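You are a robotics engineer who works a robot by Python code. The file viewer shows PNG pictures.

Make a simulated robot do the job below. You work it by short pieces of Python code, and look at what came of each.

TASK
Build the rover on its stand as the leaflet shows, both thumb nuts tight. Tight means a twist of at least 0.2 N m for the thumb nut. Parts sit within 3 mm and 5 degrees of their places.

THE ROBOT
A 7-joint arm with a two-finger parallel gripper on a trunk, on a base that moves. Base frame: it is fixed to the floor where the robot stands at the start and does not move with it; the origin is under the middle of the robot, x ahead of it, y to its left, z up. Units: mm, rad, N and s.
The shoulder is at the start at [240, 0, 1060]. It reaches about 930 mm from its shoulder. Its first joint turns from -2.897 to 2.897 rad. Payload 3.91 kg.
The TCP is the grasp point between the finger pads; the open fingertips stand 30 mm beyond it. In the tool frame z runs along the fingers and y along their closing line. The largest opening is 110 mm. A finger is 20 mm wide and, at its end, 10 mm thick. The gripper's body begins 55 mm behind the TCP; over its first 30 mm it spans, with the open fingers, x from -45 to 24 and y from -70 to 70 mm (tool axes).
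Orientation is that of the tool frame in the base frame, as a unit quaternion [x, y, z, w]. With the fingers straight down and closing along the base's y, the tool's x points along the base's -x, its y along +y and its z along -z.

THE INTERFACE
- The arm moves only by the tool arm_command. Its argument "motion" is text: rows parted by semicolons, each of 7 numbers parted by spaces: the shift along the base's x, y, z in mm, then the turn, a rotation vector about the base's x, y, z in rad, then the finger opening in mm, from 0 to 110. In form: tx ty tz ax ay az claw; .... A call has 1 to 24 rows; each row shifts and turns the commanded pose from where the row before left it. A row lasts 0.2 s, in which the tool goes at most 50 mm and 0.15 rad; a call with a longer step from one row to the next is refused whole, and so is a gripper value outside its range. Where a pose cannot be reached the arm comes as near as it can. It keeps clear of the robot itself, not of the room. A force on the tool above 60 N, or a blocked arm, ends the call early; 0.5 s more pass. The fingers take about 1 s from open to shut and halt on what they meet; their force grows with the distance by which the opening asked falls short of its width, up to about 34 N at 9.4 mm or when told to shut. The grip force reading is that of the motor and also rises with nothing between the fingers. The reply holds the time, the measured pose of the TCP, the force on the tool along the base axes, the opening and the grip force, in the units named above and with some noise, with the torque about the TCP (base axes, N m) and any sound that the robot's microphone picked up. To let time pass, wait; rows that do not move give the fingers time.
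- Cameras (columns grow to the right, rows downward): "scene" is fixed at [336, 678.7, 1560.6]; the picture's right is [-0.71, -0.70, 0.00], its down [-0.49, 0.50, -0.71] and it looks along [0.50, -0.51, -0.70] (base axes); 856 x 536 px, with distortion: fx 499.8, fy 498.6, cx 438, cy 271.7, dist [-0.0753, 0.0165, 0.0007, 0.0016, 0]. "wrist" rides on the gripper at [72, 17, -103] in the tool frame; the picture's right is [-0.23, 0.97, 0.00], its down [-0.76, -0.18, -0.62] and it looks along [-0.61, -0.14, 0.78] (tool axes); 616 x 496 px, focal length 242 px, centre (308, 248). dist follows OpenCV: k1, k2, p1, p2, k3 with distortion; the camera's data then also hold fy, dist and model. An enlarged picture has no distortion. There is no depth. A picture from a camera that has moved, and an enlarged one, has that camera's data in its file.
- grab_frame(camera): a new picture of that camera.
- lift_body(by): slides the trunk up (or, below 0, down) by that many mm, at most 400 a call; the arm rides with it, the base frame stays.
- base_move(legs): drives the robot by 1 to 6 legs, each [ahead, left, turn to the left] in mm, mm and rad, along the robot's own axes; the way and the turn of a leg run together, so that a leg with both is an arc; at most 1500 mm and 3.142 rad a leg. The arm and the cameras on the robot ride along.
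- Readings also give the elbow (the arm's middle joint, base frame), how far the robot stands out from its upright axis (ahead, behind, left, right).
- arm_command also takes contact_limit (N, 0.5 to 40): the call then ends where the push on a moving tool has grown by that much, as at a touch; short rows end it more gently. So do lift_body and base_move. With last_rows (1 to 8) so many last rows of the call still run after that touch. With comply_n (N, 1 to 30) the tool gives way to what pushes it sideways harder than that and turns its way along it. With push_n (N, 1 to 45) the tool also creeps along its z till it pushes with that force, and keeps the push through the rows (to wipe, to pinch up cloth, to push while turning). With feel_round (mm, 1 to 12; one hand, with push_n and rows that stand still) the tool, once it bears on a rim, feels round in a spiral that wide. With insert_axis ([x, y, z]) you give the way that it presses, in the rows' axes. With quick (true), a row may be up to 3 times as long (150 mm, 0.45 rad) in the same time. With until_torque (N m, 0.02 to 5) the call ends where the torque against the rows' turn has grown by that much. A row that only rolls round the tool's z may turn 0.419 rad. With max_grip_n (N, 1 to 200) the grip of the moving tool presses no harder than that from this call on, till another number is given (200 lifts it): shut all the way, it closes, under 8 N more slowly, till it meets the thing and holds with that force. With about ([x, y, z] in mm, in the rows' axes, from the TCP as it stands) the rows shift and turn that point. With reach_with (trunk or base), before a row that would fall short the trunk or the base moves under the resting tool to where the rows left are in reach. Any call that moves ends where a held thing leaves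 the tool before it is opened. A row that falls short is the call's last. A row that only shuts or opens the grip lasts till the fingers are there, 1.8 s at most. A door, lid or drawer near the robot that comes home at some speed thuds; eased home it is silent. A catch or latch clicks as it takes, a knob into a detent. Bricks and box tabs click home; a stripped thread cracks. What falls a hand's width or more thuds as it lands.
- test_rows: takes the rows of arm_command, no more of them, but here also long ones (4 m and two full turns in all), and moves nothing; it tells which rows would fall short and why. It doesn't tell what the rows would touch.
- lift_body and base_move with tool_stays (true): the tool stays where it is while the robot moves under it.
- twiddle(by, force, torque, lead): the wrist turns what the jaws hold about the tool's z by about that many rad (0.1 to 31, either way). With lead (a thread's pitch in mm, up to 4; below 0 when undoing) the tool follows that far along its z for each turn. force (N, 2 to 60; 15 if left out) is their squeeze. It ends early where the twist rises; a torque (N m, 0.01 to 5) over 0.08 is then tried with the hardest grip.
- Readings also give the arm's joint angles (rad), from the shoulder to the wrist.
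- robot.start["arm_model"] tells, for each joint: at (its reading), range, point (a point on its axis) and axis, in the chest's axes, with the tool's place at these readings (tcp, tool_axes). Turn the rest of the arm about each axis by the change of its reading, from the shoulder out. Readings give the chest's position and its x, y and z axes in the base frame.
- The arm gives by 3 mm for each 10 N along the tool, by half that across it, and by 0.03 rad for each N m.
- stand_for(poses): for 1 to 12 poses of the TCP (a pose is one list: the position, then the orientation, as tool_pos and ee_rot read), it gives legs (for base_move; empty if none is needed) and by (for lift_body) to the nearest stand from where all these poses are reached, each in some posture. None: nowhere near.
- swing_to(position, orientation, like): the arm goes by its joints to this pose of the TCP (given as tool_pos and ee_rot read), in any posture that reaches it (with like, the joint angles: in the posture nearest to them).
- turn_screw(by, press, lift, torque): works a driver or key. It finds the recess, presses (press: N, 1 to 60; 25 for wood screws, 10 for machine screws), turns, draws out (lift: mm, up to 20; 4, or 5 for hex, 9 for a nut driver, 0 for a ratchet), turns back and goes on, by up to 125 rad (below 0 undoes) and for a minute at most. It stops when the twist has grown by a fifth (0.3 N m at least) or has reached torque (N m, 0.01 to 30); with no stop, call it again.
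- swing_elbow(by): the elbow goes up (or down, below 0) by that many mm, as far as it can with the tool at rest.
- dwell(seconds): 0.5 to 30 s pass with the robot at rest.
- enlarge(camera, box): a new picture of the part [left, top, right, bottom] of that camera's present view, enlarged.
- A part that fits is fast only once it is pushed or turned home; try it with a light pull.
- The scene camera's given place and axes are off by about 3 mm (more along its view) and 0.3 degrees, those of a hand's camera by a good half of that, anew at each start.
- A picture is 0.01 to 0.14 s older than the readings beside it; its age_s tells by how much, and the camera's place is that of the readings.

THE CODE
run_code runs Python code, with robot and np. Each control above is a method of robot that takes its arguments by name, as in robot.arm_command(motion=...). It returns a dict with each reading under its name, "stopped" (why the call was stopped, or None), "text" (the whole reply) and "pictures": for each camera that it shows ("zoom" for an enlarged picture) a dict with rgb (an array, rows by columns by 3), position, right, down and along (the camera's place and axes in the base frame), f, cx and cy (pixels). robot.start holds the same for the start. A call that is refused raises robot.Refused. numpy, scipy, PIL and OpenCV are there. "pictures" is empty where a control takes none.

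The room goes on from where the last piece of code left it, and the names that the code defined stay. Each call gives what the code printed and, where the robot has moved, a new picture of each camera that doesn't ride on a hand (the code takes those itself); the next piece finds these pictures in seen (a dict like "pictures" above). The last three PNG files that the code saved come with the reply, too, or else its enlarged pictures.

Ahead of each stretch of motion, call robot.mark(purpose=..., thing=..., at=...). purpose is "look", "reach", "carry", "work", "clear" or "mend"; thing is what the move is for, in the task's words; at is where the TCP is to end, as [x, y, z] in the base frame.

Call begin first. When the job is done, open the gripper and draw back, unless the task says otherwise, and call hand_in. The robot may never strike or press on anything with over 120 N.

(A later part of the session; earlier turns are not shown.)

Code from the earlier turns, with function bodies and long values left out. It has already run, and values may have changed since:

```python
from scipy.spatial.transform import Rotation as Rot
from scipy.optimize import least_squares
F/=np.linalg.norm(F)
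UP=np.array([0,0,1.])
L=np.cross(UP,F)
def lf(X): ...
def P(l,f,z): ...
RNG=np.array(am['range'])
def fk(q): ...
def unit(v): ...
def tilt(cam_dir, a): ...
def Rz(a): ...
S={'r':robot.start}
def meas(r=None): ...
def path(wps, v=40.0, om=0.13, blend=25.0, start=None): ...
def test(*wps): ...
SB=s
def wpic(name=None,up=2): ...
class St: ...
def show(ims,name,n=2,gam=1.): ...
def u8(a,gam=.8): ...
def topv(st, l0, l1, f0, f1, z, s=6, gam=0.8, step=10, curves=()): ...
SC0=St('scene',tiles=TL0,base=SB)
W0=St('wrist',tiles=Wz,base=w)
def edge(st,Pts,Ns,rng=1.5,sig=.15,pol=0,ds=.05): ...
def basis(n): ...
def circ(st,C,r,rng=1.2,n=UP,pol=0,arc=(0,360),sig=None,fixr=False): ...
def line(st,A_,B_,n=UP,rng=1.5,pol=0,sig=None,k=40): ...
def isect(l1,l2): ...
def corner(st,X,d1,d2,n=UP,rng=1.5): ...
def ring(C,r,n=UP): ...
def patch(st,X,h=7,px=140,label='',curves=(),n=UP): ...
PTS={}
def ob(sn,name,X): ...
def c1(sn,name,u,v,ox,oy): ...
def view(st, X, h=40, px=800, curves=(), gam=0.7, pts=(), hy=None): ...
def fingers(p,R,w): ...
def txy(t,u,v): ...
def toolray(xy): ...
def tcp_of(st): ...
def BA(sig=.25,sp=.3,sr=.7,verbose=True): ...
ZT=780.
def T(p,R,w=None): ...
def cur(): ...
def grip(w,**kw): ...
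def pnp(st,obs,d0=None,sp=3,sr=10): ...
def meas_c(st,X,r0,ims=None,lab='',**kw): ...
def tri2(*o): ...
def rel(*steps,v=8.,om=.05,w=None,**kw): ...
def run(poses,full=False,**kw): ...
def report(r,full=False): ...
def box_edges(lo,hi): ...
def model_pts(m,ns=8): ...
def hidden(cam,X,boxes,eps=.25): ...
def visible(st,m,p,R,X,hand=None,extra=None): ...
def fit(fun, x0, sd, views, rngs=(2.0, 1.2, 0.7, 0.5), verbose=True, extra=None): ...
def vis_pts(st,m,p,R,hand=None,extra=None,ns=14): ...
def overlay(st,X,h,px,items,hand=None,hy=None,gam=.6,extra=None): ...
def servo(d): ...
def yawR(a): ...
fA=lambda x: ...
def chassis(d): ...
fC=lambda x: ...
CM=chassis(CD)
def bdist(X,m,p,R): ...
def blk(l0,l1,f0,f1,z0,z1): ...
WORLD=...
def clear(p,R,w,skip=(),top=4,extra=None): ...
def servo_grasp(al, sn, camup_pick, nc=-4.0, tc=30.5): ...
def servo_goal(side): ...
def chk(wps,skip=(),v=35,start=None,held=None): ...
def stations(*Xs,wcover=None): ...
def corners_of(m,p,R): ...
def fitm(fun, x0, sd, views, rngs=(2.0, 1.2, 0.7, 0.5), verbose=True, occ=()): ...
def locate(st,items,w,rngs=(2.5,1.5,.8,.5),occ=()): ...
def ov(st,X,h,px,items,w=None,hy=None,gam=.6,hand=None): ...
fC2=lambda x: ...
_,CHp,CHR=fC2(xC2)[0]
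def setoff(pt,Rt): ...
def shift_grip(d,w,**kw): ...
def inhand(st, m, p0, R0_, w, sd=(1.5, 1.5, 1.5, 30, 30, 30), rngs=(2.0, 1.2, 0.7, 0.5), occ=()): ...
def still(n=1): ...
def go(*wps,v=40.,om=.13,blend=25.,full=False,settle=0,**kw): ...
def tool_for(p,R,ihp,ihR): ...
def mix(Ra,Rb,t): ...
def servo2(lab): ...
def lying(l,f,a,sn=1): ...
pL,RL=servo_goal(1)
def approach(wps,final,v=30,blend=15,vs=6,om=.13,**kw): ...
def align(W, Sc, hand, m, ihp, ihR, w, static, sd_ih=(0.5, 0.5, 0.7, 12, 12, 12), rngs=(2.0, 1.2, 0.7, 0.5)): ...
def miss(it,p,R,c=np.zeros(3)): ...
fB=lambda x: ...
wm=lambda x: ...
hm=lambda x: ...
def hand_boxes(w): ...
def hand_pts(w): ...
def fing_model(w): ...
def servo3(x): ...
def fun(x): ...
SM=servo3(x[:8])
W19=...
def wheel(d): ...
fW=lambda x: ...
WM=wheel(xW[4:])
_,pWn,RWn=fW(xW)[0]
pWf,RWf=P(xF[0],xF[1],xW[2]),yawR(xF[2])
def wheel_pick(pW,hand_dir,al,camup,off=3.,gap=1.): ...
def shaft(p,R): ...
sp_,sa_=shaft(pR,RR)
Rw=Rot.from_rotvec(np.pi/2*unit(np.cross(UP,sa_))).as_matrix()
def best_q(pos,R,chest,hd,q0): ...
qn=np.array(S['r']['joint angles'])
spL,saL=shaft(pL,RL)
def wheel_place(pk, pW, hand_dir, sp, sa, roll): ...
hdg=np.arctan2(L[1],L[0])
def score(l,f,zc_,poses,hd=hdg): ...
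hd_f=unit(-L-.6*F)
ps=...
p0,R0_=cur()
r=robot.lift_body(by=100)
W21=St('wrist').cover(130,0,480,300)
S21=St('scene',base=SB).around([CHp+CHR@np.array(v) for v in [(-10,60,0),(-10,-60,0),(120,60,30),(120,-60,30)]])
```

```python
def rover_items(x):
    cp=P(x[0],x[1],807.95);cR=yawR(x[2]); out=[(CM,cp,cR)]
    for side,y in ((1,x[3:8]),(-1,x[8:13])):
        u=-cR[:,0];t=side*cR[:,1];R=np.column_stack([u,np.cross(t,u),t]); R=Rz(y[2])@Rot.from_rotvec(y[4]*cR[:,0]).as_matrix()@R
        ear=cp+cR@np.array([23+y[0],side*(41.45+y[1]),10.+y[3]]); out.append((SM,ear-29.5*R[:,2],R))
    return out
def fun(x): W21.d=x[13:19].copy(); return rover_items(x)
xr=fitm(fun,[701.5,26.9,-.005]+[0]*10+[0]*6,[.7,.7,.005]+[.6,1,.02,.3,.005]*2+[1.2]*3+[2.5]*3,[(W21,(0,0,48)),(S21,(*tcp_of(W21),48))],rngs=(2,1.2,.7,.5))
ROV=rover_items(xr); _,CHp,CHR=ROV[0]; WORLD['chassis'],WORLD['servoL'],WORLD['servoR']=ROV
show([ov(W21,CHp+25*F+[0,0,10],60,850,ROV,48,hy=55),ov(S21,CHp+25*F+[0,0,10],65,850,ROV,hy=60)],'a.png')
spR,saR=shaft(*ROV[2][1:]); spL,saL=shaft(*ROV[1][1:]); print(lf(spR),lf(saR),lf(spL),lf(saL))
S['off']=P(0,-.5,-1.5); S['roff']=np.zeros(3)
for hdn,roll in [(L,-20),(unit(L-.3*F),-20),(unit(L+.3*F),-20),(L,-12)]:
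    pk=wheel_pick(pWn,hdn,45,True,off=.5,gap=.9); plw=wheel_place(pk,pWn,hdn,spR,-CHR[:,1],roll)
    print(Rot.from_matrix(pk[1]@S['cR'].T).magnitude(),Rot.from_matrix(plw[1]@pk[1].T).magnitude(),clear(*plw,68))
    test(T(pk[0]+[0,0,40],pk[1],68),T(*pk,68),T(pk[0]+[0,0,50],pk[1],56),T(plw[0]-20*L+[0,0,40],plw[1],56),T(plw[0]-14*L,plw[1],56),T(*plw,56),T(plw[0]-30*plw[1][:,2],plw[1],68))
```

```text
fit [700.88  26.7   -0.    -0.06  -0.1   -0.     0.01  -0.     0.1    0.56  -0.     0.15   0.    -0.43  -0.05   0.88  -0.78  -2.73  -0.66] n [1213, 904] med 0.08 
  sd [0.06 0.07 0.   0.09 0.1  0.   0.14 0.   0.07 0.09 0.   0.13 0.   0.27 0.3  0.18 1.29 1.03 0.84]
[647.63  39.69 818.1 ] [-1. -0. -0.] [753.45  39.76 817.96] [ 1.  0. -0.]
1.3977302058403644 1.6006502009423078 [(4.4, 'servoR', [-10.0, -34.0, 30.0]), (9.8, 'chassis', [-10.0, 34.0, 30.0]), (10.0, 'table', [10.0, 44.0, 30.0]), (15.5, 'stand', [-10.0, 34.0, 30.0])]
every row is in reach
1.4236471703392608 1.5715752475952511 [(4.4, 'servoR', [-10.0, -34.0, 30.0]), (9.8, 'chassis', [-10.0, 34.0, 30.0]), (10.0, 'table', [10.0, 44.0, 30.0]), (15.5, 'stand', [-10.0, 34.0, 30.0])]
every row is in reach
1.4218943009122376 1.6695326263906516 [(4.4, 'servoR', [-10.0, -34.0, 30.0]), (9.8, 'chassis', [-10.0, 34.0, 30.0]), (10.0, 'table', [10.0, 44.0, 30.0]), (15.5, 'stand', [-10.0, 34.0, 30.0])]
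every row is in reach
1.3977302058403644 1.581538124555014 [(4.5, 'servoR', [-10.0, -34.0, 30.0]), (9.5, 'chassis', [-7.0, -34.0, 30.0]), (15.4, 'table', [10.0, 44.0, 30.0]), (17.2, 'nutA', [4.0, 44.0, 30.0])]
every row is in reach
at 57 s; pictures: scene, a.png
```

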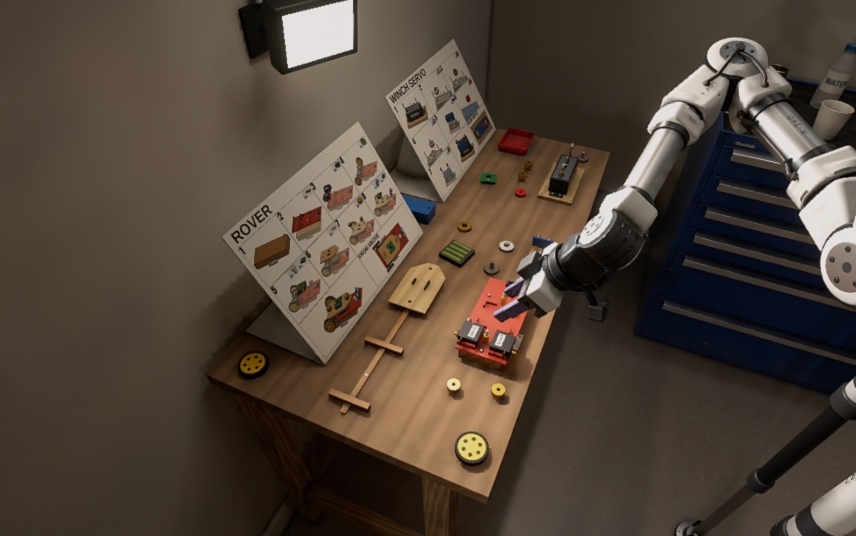

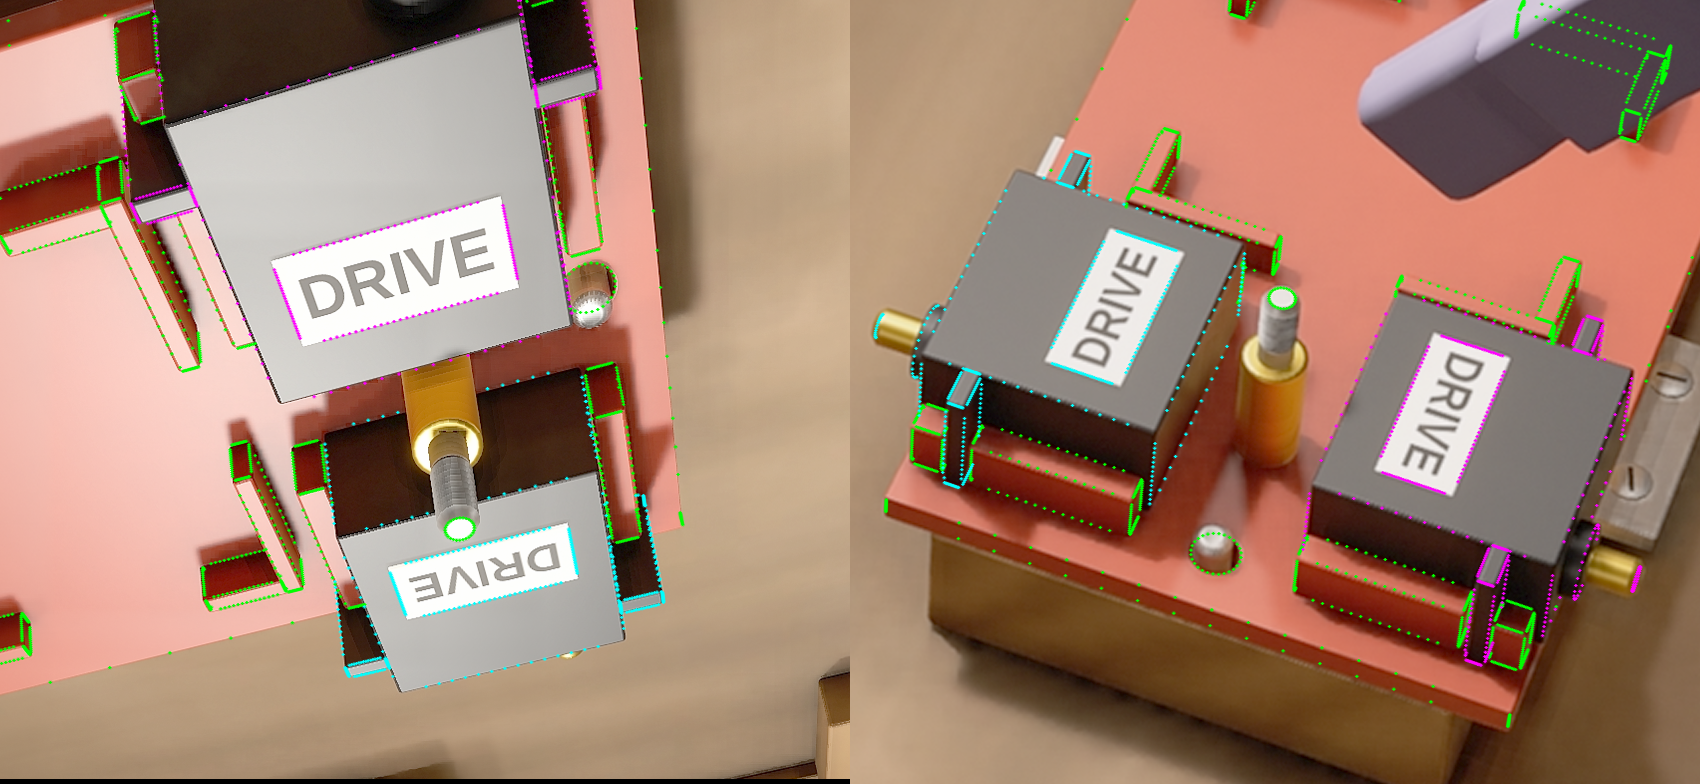

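```python
hdn=L; pk=wheel_pick(pWn,hdn,45,True,off=.5,gap=.9)
wp=[T(pk[0]+[0,0,55]+10*F,pk[1],68),T(pk[0]+[0,0,32],pk[1],68)]
chk(wp)
robot.mark(purpose='reach',thing='wheel',at=list(pk[0]))
approach(wp,[T(pk[0]+[0,0,12],pk[1],68)],v=32,blend=15,vs=7)
wpts=lambda p,R:[p+R@np.array([28*np.cos(t),28*np.sin(t),z]) for t in np.arange(8)*np.pi/4 for z in (0,12)]
W22,S22,h22=stations(*wpts(pWn,RWn),pk[0]); wpic('w.png')
pt,Rt=locate(W22,[(WM,pWn,RWn)],68,rngs=(3,2,1,.5)); print('to go',lf(pk[0]-pt))
show([ov(W22,pWn+[0,0,12],45,800,[(WM,pWn,RWn)],68,hy=40),view(S22,pWn+[0,0,15],50,800,fingers(pt,Rt,68),hy=44)],'a.png')
```

```text
min clearance (21.5, 'wheelN', [-10.0, 34.0, 30.0], [669.0, -148.0, 842.0])
t 60.9 lf [ 669.44 -148.79  820.  ] err lf [ 0.7  -0.8  -2.47] rerr [ 0.79 -0.05  1.61] 
 F(lf) [ 0.03 -0.63  0.9 ] T [-0.04  0.02  0.  ] w 67.9 g 0.2 q [-0.239, 1.372, -1.833, 1.004, -1.0, 1.758, -2.279] 
  {} 
cam tcp - cmd [ 0.26 -0.4  -1.05] [ 1.51  0.11 -0.94]
fit [ 1.56  0.08  1.11 -0.21  1.12  0.08] n [189] med 0.04 
  sd [0.38 0.38 0.53 2.36 2.37 2.24]
true tcp [ 669.25 -149.87  820.05] - cmd [ 0.5  -1.89 -2.42] [ 2.64  0.1  -1.09]
to go [ -0.5    1.39 -11.08]
at 61 s; pictures: scene, w.png, a.png
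```

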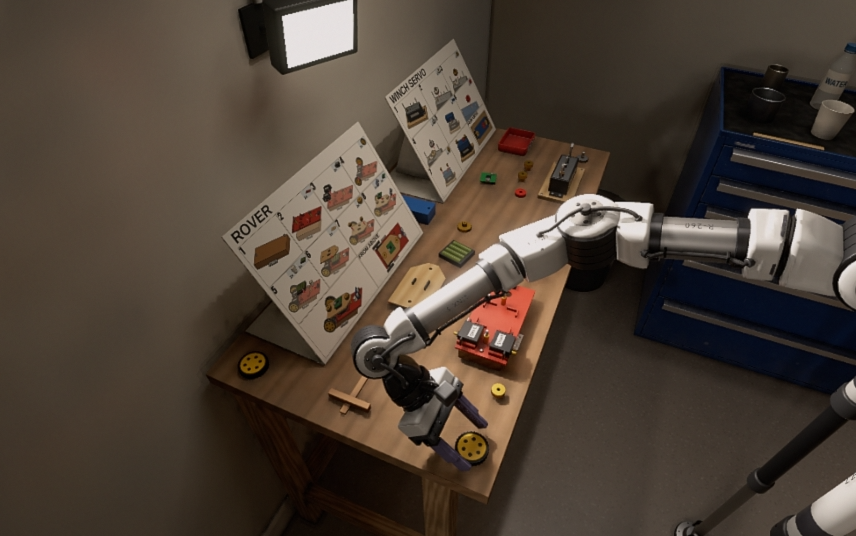

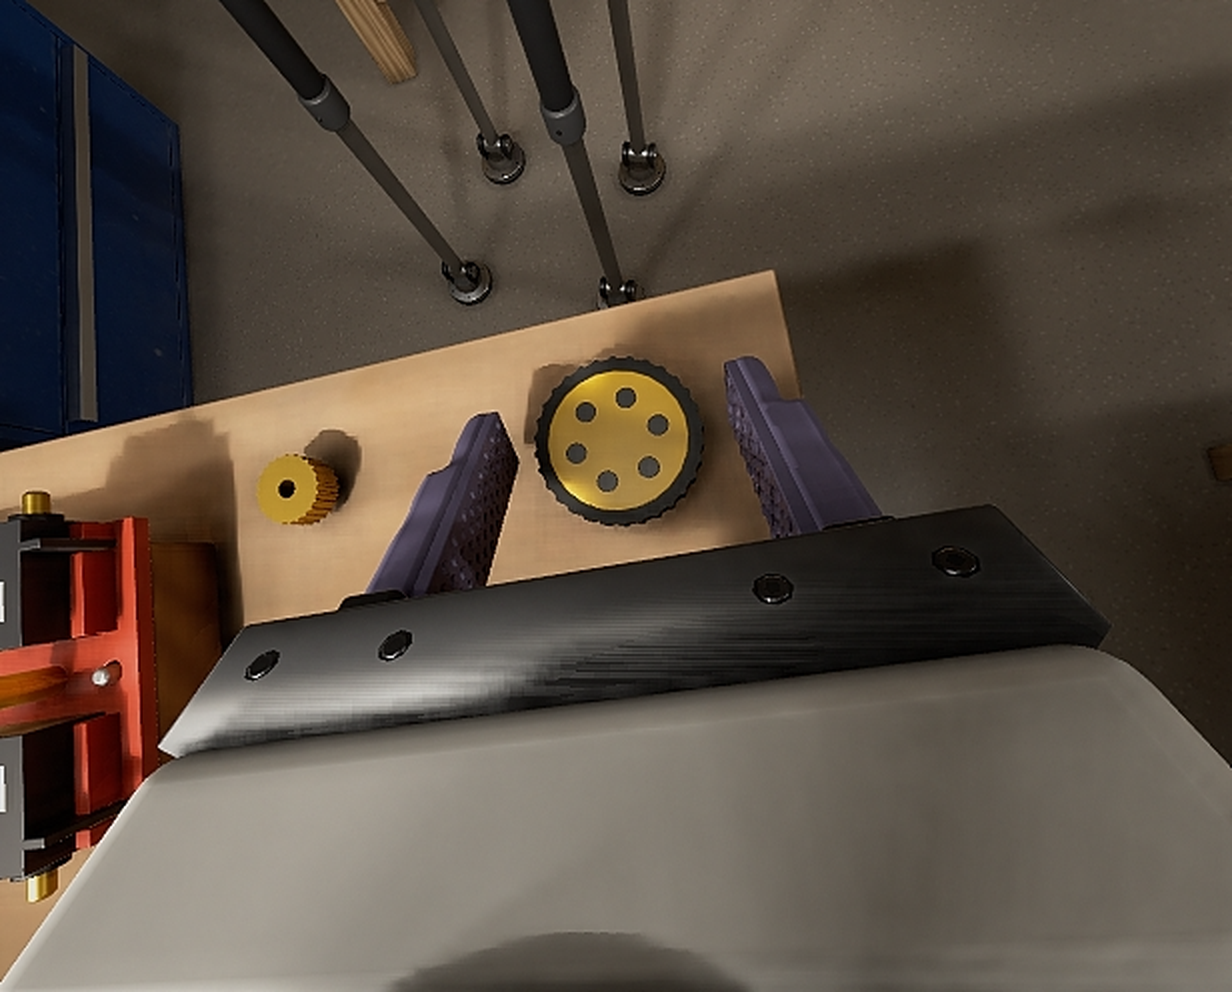

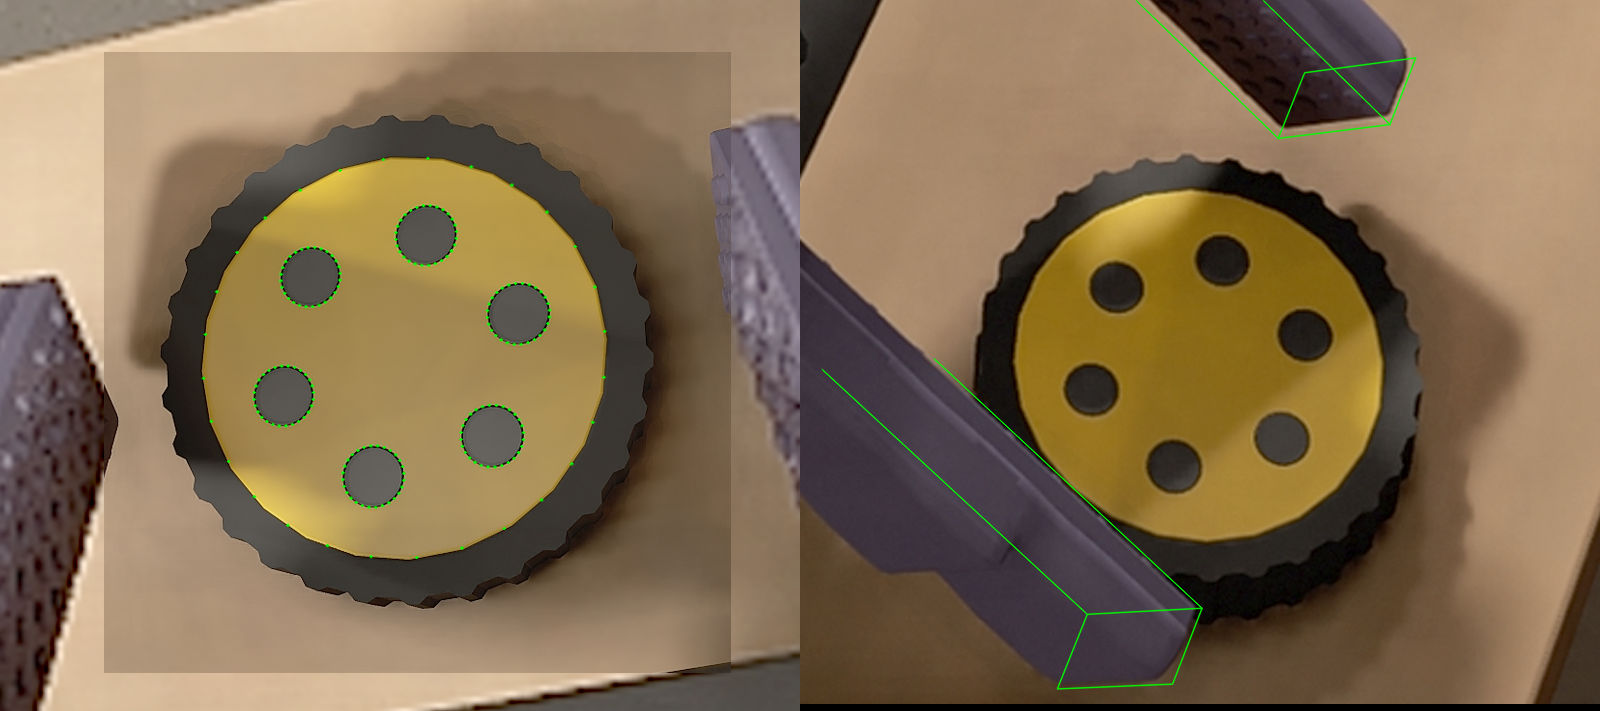

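```python
r=rel(P(-.4,1.0,-4),P(0,0,-7.3),v=4,contact_limit=3)
W23=St('wrist').around(wpts(pWn,RWn),m=8); pt,Rt=locate(W23,[(WM,pWn,RWn)],68,rngs=(3,2,1,.5)); print('to go',lf(pk[0]-pt))
gw=(Rt.T@(pWn-pt),Rt.T@RWn)
def line_on_pad(ih): 
    p,R=ih; return [(p+R[:,2]*t).round(1) for t in (0,12)]
print('axis on pad',line_on_pad(gw))
```

```text
t 62.2 lf [ 669.04 -146.37  809.2 ] err lf [ 0.7   0.62 -1.97] rerr [ 0.79 -0.05  1.61] 
 F(lf) [-0.4  -0.91 -0.5 ] T [-0.03  0.03  0.  ] w 67.9 g 0.1 q [-0.246, 1.356, -1.838, 0.983, -1.011, 1.751, -2.297] 
  {} 
fit [ 1.38 -1.08  0.8   0.56  0.91  0.26] n [188] med 0.01 
  sd [0.36 0.36 0.5  2.38 2.38 2.24]
true tcp [ 669.73 -148.24  809.41] - cmd [ 1.39 -1.25 -1.77] [ 2.64  0.96 -0.43]
to go [-0.99 -0.25 -0.43]
axis on pad [array([-9.8,  0.2, 32.2]), array([-1.3,  0.2, 23.7])]
at 62 s; pictures: scene, 438_zoom.png, 439_zoom.png, 440_zoom.png
```

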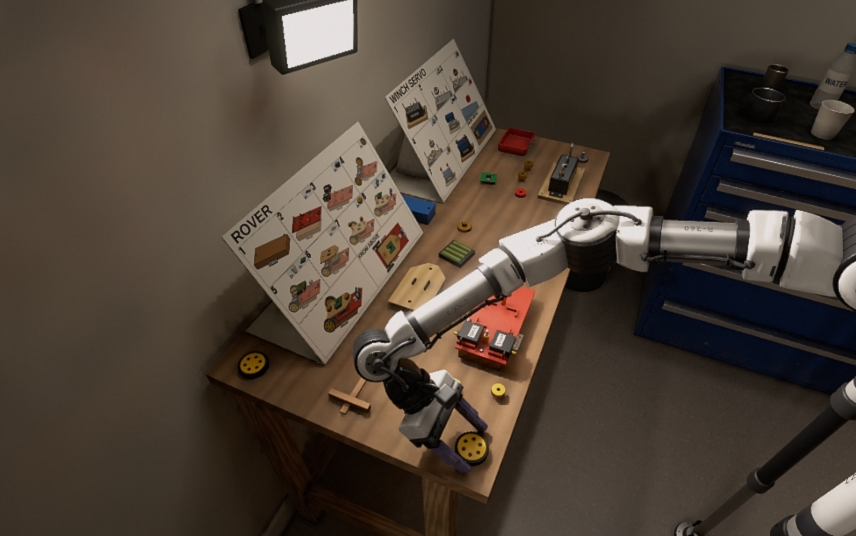

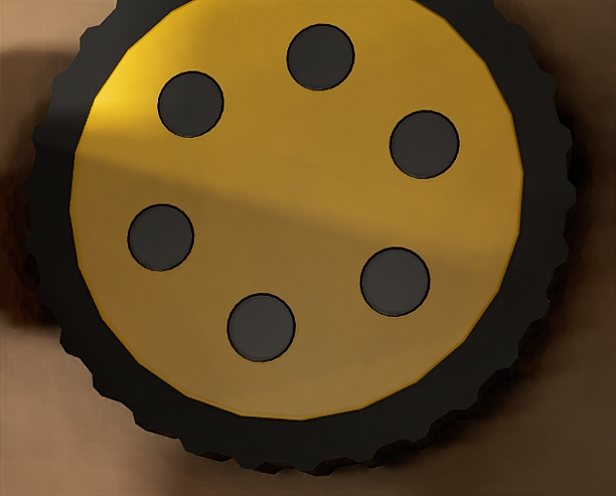

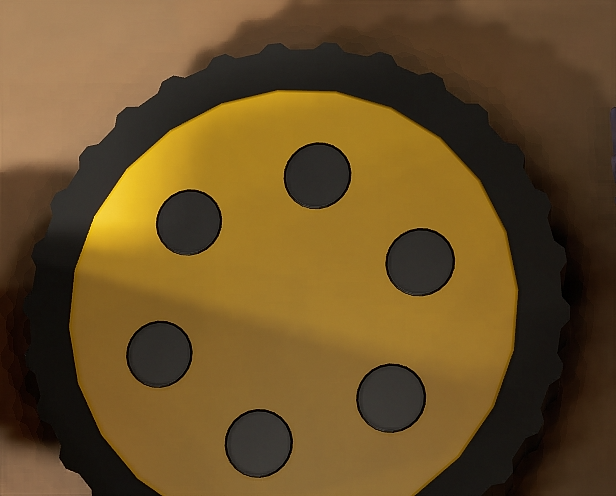

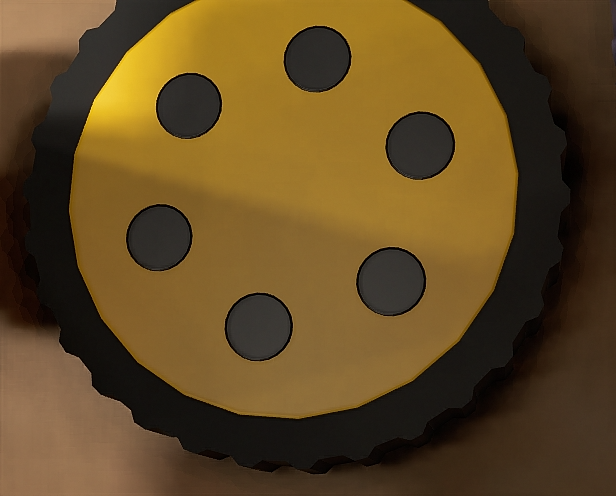

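```python
shift_grip(P(-1.0,0,-.7),0,max_grip_n=15)
W24=St('wrist').around(wpts(pWn,RWn),m=8)
ih1=inhand(W24,WM,*gw,56,sd=(1.5,1.5,1.5,30,30,30)); print(line_on_pad(ih1))
robot.mark(purpose='carry',thing='wheel',at=list(spR+P(-25,-7,20)))
r=rel([0,0,7],v=7,settle=4)
W25=St('wrist').around(wpts(pWn+[0,0,6],RWn),m=8)
ih2=inhand(W25,WM,*ih1,56,sd=(1.5,1.5,1.5,30,30,30)); print(line_on_pad(ih2))
ims=[]
for st in (W24,W25):
    pt,Rt=tcp_of(st); ims.append(ov(st,pt+Rt@[0,0,24],40,800,[(WM,pt+Rt@ih1[0],Rt@ih1[1])],56,hy=36))
show(ims,'a.png')
```

```text
t 63.6 lf [ 668.55 -145.92  806.7 ] err lf [ 1.2   1.07 -3.77] rerr [ 1.24 -0.75 -3.11] 
 F(lf) [ 0.85  0.01 -0.9 ] T [ 0.   -0.03 -0.07] w 54.9 g 13.4 q [-0.243, 1.354, -1.84, 0.988, -1.012, 1.749, -2.295] 
  {} 
fit [ 0.03 -0.25 -1.49  2.56  6.31 -1.85] n [190] med 0.00 
  sd [ 0.28  0.25  0.61 16.19 19.02 12.78]
[array([-9.7, -0.1, 30.7]), array([-1.3, -0.1, 22.1])]
t 64.9 lf [ 666.91 -148.05  816.8 ] err lf [-0.44 -1.07 -0.67] rerr [ 1.24 -0.75 -3.11] 
 F(lf) [-0.04 -0.45  0.5 ] T [-0.   -0.02  0.01] w 54.9 g 13.0 q [-0.236, 1.365, -1.833, 1.009, -1.007, 1.752, -2.279] 
  {'mean force': [0.27, -0.22, -0.3]} 
fit [ 0.06  0.01 -0.14  0.74 -2.19  0.24] n [185] med 0.00 
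  sd [ 0.28  0.26  0.62 16.3  19.1  12.97]
[array([-9.7, -0.1, 30.5]), array([-1.2, -0. , 22. ])]
at 65 s; pictures: scene, a.png
```

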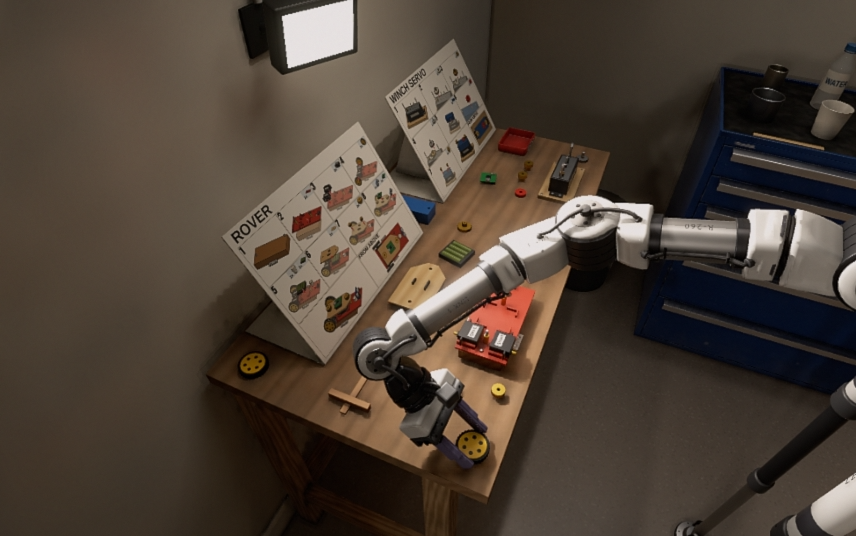

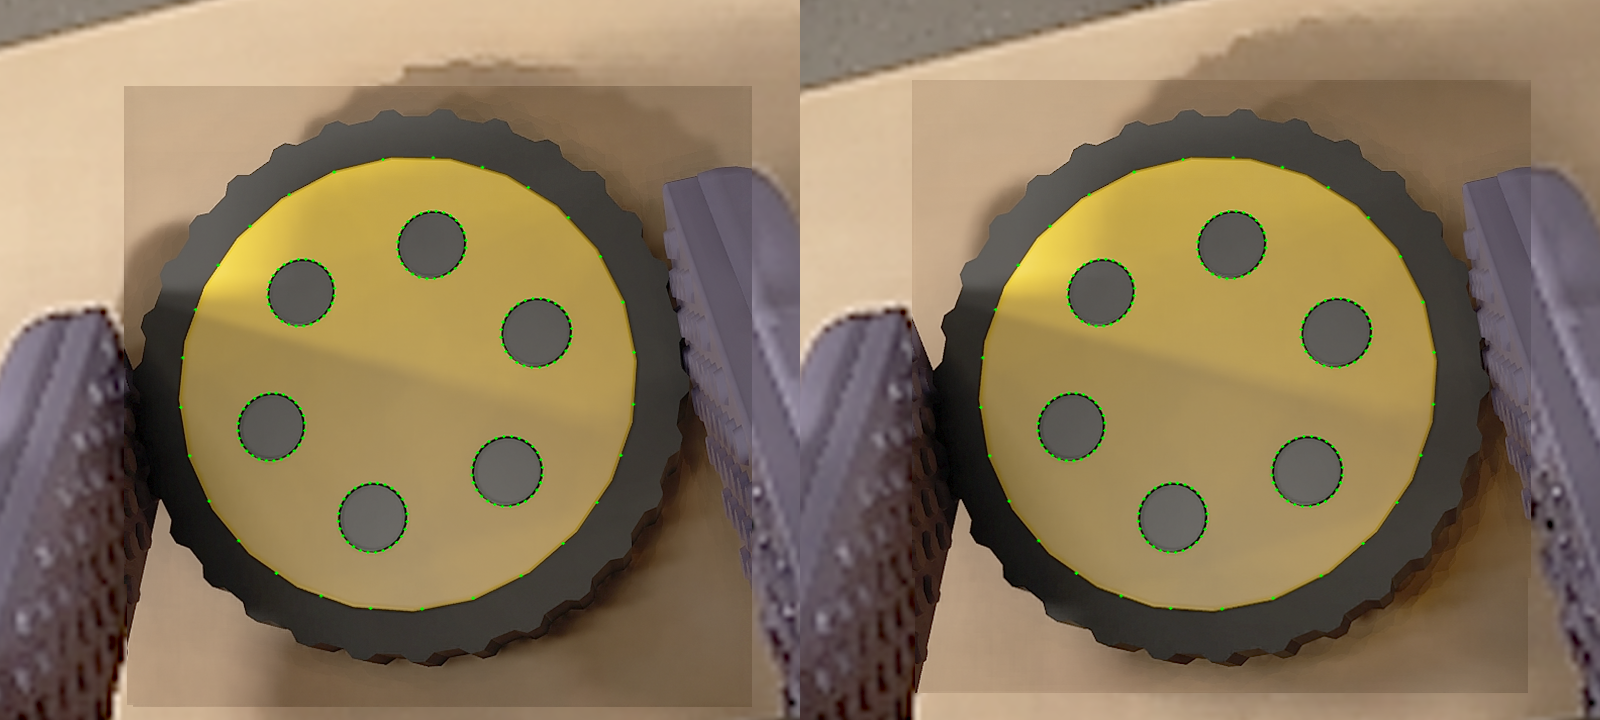

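```python
del WORLD['wheelN']
ihp=(ih1[0]+ih2[0])/2; ihR=mix(gw[1],ih2[1],.3)
def wheel_goal(ihp,ihR,sp,sa,Rnom):
    # keep the nominal tool orientation but make the wheel axis equal sa
    ax=Rnom@ihR[:,2]; c=np.cross(ax,sa); Rt=Rot.from_rotvec(unit(c)*np.arcsin(np.linalg.norm(c))).as_matrix()@Rnom
    return sp-Rt@ihp,Rt
plw=wheel_place(pk,pWn,hdn,spR,saR,-18); pl=wheel_goal(ihp,ihR,spR,saR,plw[1])
S['off']=P(.7,-.6,-1.8); S['roff']=np.array([1,0,0])/1000
p0,R0_=cur()
wp=[T(p0+[0,0,30]+5*F,R0_,0),T(P(655,-60,868),mix(R0_,pl[1],.6),0),T(pl[0]+22*saR+[0,0,30]-10*F,pl[1],0),T(pl[0]+22*saR+[0,0,4],pl[1],0)]
chk([(a,b,55) for a,b,c in wp],start=(S['cp'],S['cR'],55))
def heldchk(wps,pts,skip=()):
    best=(99,)
    for p,R,w in path(list(wps),v=15,om=.06):
        X=p+S['off']+pts@R.T
        for k,v in WORLD.items():
            if k in skip: continue
            d=bdist(X,*v).min()
            if d<best[0]: best=(round(float(d),1),k,lf(p).round().tolist())
    print('held clearance',best)
heldchk(wp[1:],np.array([ihp+ihR@np.array([28*np.cos(t),28*np.sin(t),z]) for t in np.arange(24)*np.pi/12 for z in (0,12)]),skip=['table'])
r=approach(wp,[T(pl[0]+11.5*saR,pl[1],0)],v=25,om=.11,blend=12,vs=5)
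W26,S26,h26=stations(spR+[0,0,30],spR+P(-30,30,-30),spR+P(-30,-30,-30),spR+P(30,0,30),wcover=(130,60,480,300)); wpic('w.png')
```

```text
min clearance (12.5, 'table', [-10.0, -38.0, 30.0], [667.0, -146.0, 823.0])
held clearance (10.8, 'servoR', [604.0, 14.0, 864.0])
t 69.7 lf [605.75  36.29 833.2 ] err lf [-1.18  0.63 -0.72] rerr [-5.75  1.43  6.91] 
 F(lf) [ 0.61 -0.19 -0.3 ] T [ 0.02  0.01 -0.02] w 54.9 g 13.3 q [0.166, 1.801, -2.393, 2.433, -2.695, 1.517, -1.058] 
  {} 
cam tcp - cmd [-1.74  0.77 -1.38] [-5.33  1.15  9.69]
at 70 s; pictures: scene, w.png
```

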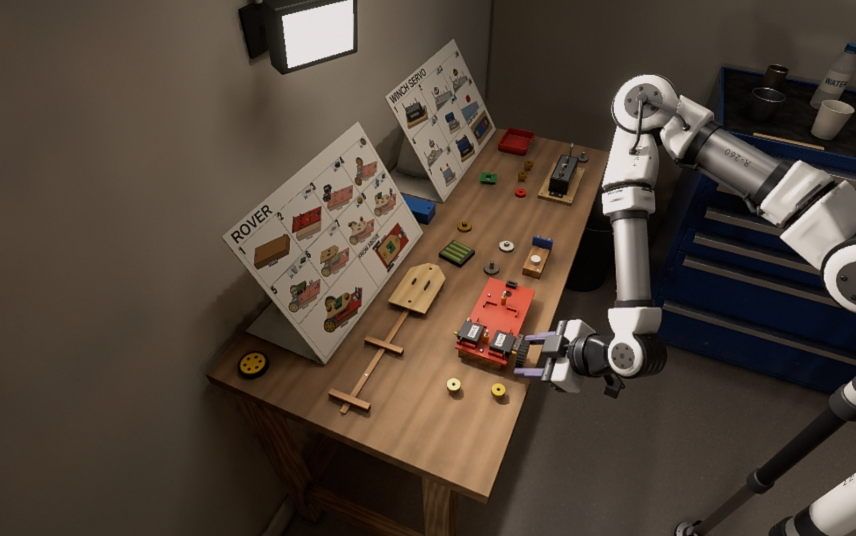

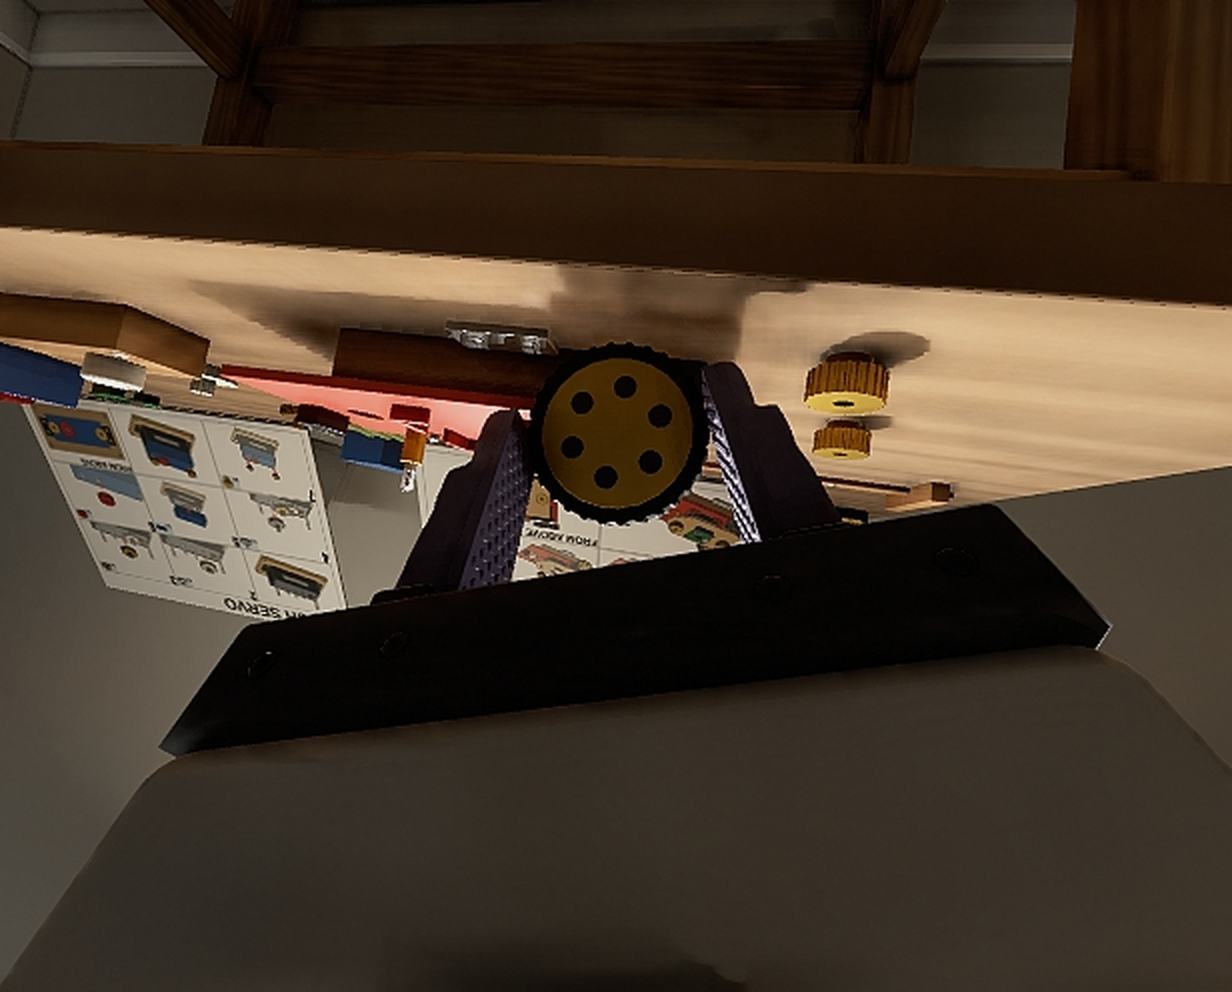

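```python
NM={'circ':[((0,0,15.08),3.32)],'occ':[((-8.5,-8.5,4),(8.5,8.5,15))]}; NM['_X']=model_pts(NM)[0]
NUT={k:(NM,np.r_[PTS[k][:2],ZT],yawR(0)) for k in ('nutA','nutB')}
TM={'box':[((74.3,643.6,780),(112.9,659.7,783.4))]}
xt=fitm(lambda x:[({'box':[((x[0],x[1],780),(x[2],659.7,x[3]))]},np.zeros(3),yawR(0))],[74.3,643.6,112.9,783.4],[1]*4,[(SC0,None),(W0,(0,0,110)),(W19,(0,0,40))],rngs=(1.5,.8,.5),occ=[WORLD['stand']])
TAB=({'box':[((xt[0],xt[1],780),(xt[2],659.7,xt[3]))],'occ':[((16.5,659.8,780),(171,742.8,804))]},np.zeros(3),yawR(0))
STAT=ROV+list(NUT.values())+[TAB]
W26.cover(90,150,200,240)
it,h=align(W26,S26,h26,WM,ihp,ihR,55,STAT,sd_ih=(.4,.4,.5,8,8,8),rngs=(2.5,1.5,.8,.5))
def wmiss(it,sp,sa):
    d=it[1]-sp; c=np.cross(sa,it[2][:,2]); print('wheel - boss',lf(d),'axis tilt',lf(c)*1000); return d,c
d,c=wmiss(it[0],spR,saR)
TR={'circ':[((0,0,0),27.4),((0,0,12),27.4)],'occ':WM['occ']}
show([ov(W26,spR+60*F,70,850,it,55,hy=40,gam=.45),ov(W26,spR-45*F,60,850,it,55,hy=35,gam=.45),ov(S26,spR,45,850,it+[(TR,*it[0][1:])],hand=h,hy=40)],'a.png')
```

```text
fit [ 74.58 643.63 114.32 782.81] n [55, 30, 54] med 0.16 
  sd [0.15 0.15 0.25 0.26]
fit [ 0.57  0.49 -0.75 -0.27 -0.18  3.27  0.18  0.06 -0.32  2.86 -0.99 -0.93] n [580, 582] med 0.11 
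  sd [0.32 0.38 0.23 1.63 1.29 0.74 0.12 0.08 0.21 4.86 5.35 4.13]
true tcp - cmd [-2.34  0.02 -0.9 ] [-2.08  1.5   9.3 ]
wheel - boss [-14.88   0.28   0.92] axis tilt [ 0.   -1.14  8.31]
at 70 s; pictures: a.png
```

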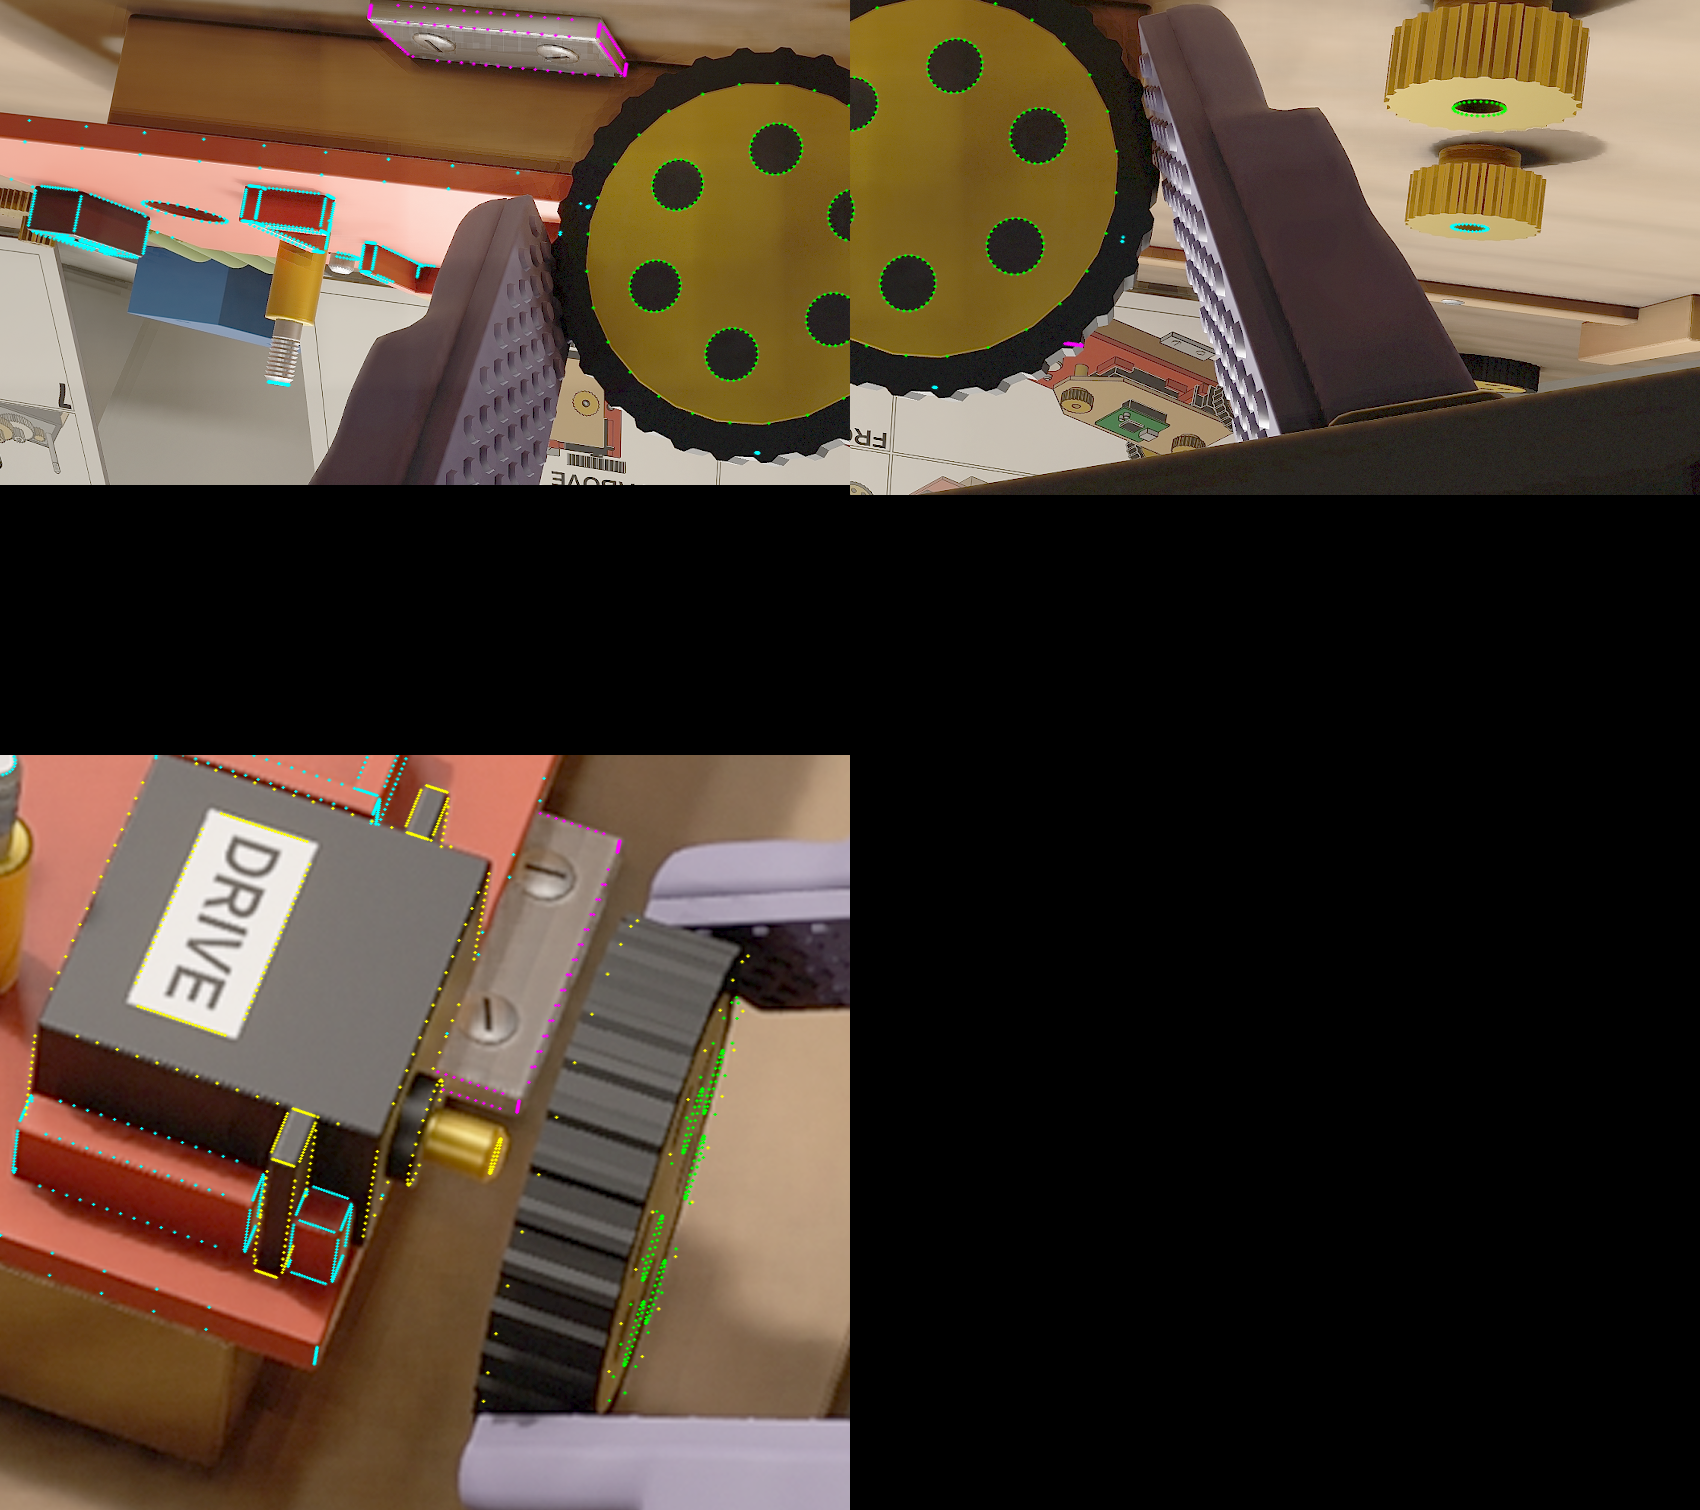

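```python
STAT=ROV+list(NUT.values())
it,h=align(W26,None,None,WM,ihp,ihR,55,STAT,sd_ih=(.3,.3,.3,5,5,5),rngs=(2.5,1.5,.8,.5)); d,c=wmiss(it[0],spR,saR)
robot.mark(purpose='work',thing='wheel',at=list(pl[0]))
dl=lf(d)
r=rel(np.r_[P(1.5,-dl[1]*.7,-dl[2]*.7),-.6*c],P(2.5,0,0),v=2.5,contact_limit=4)
W27,S27,h27=stations(spR+[0,0,30],spR+P(-30,30,-30),spR+P(-30,-30,-30),spR+P(30,0,30),wcover=(90,150,480,280))
it,h=align(W27,None,None,WM,ihp,ihR,55,STAT,sd_ih=(.3,.3,.3,5,5,5),rngs=(2.5,1.5,.8,.5)); d,c=wmiss(it[0],spR,saR)
show([ov(W27,spR+60*F,70,850,it,55,hy=40,gam=.45),ov(S27,spR,45,850,it[1:]+[(TR,*it[0][1:])],hand=h,hy=40)],'a.png')
```

```text
fit [ 0.28 -0.37  0.58 -0.28 -0.26 -2.4   0.02  0.03 -0.03  1.68  0.17 -1.62] n [517] med 0.05 
  sd [0.44 0.36 0.36 1.56 1.7  0.91 0.13 0.07 0.21 4.13 4.64 3.64]
true tcp - cmd [-1.17  0.68 -1.79] [-7.62  0.36  9.65]
wheel - boss [-13.41   1.07  -0.06] axis tilt [ 0.01 -3.6   9.54]
t 71.0 lf [609.93  35.44 832.8 ] err lf [-1.    0.52 -1.17] rerr [ 0.58 -2.15  5.01] 
 F(lf) [-0.35  0.62 -0.3 ] T [ 0.08 -0.03 -0.02] w 54.9 g 13.0 q [0.161, 1.796, -2.388, 2.419, -2.691, 1.518, -1.056] 
  {} 
cam tcp - cmd [-1.18 -1.36 -1.15] [ 1.69 -1.67  4.94]
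fit [ 0.01  0.04  0.05  1.21 -1.16  0.66  0.01  0.03 -0.03  1.2   0.14 -1.37] n [517] med 0.07 
  sd [0.42 0.33 0.25 1.54 1.62 0.69 0.13 0.08 0.21 4.18 4.66 3.69]
true tcp - cmd [-1.16 -1.21 -1.24] [ 2.05 -0.56  3.57]
wheel - boss [-9.36 -1.37  0.69] axis tilt [-0.01  2.89 -2.09]
at 71 s; pictures: scene, a.png
```

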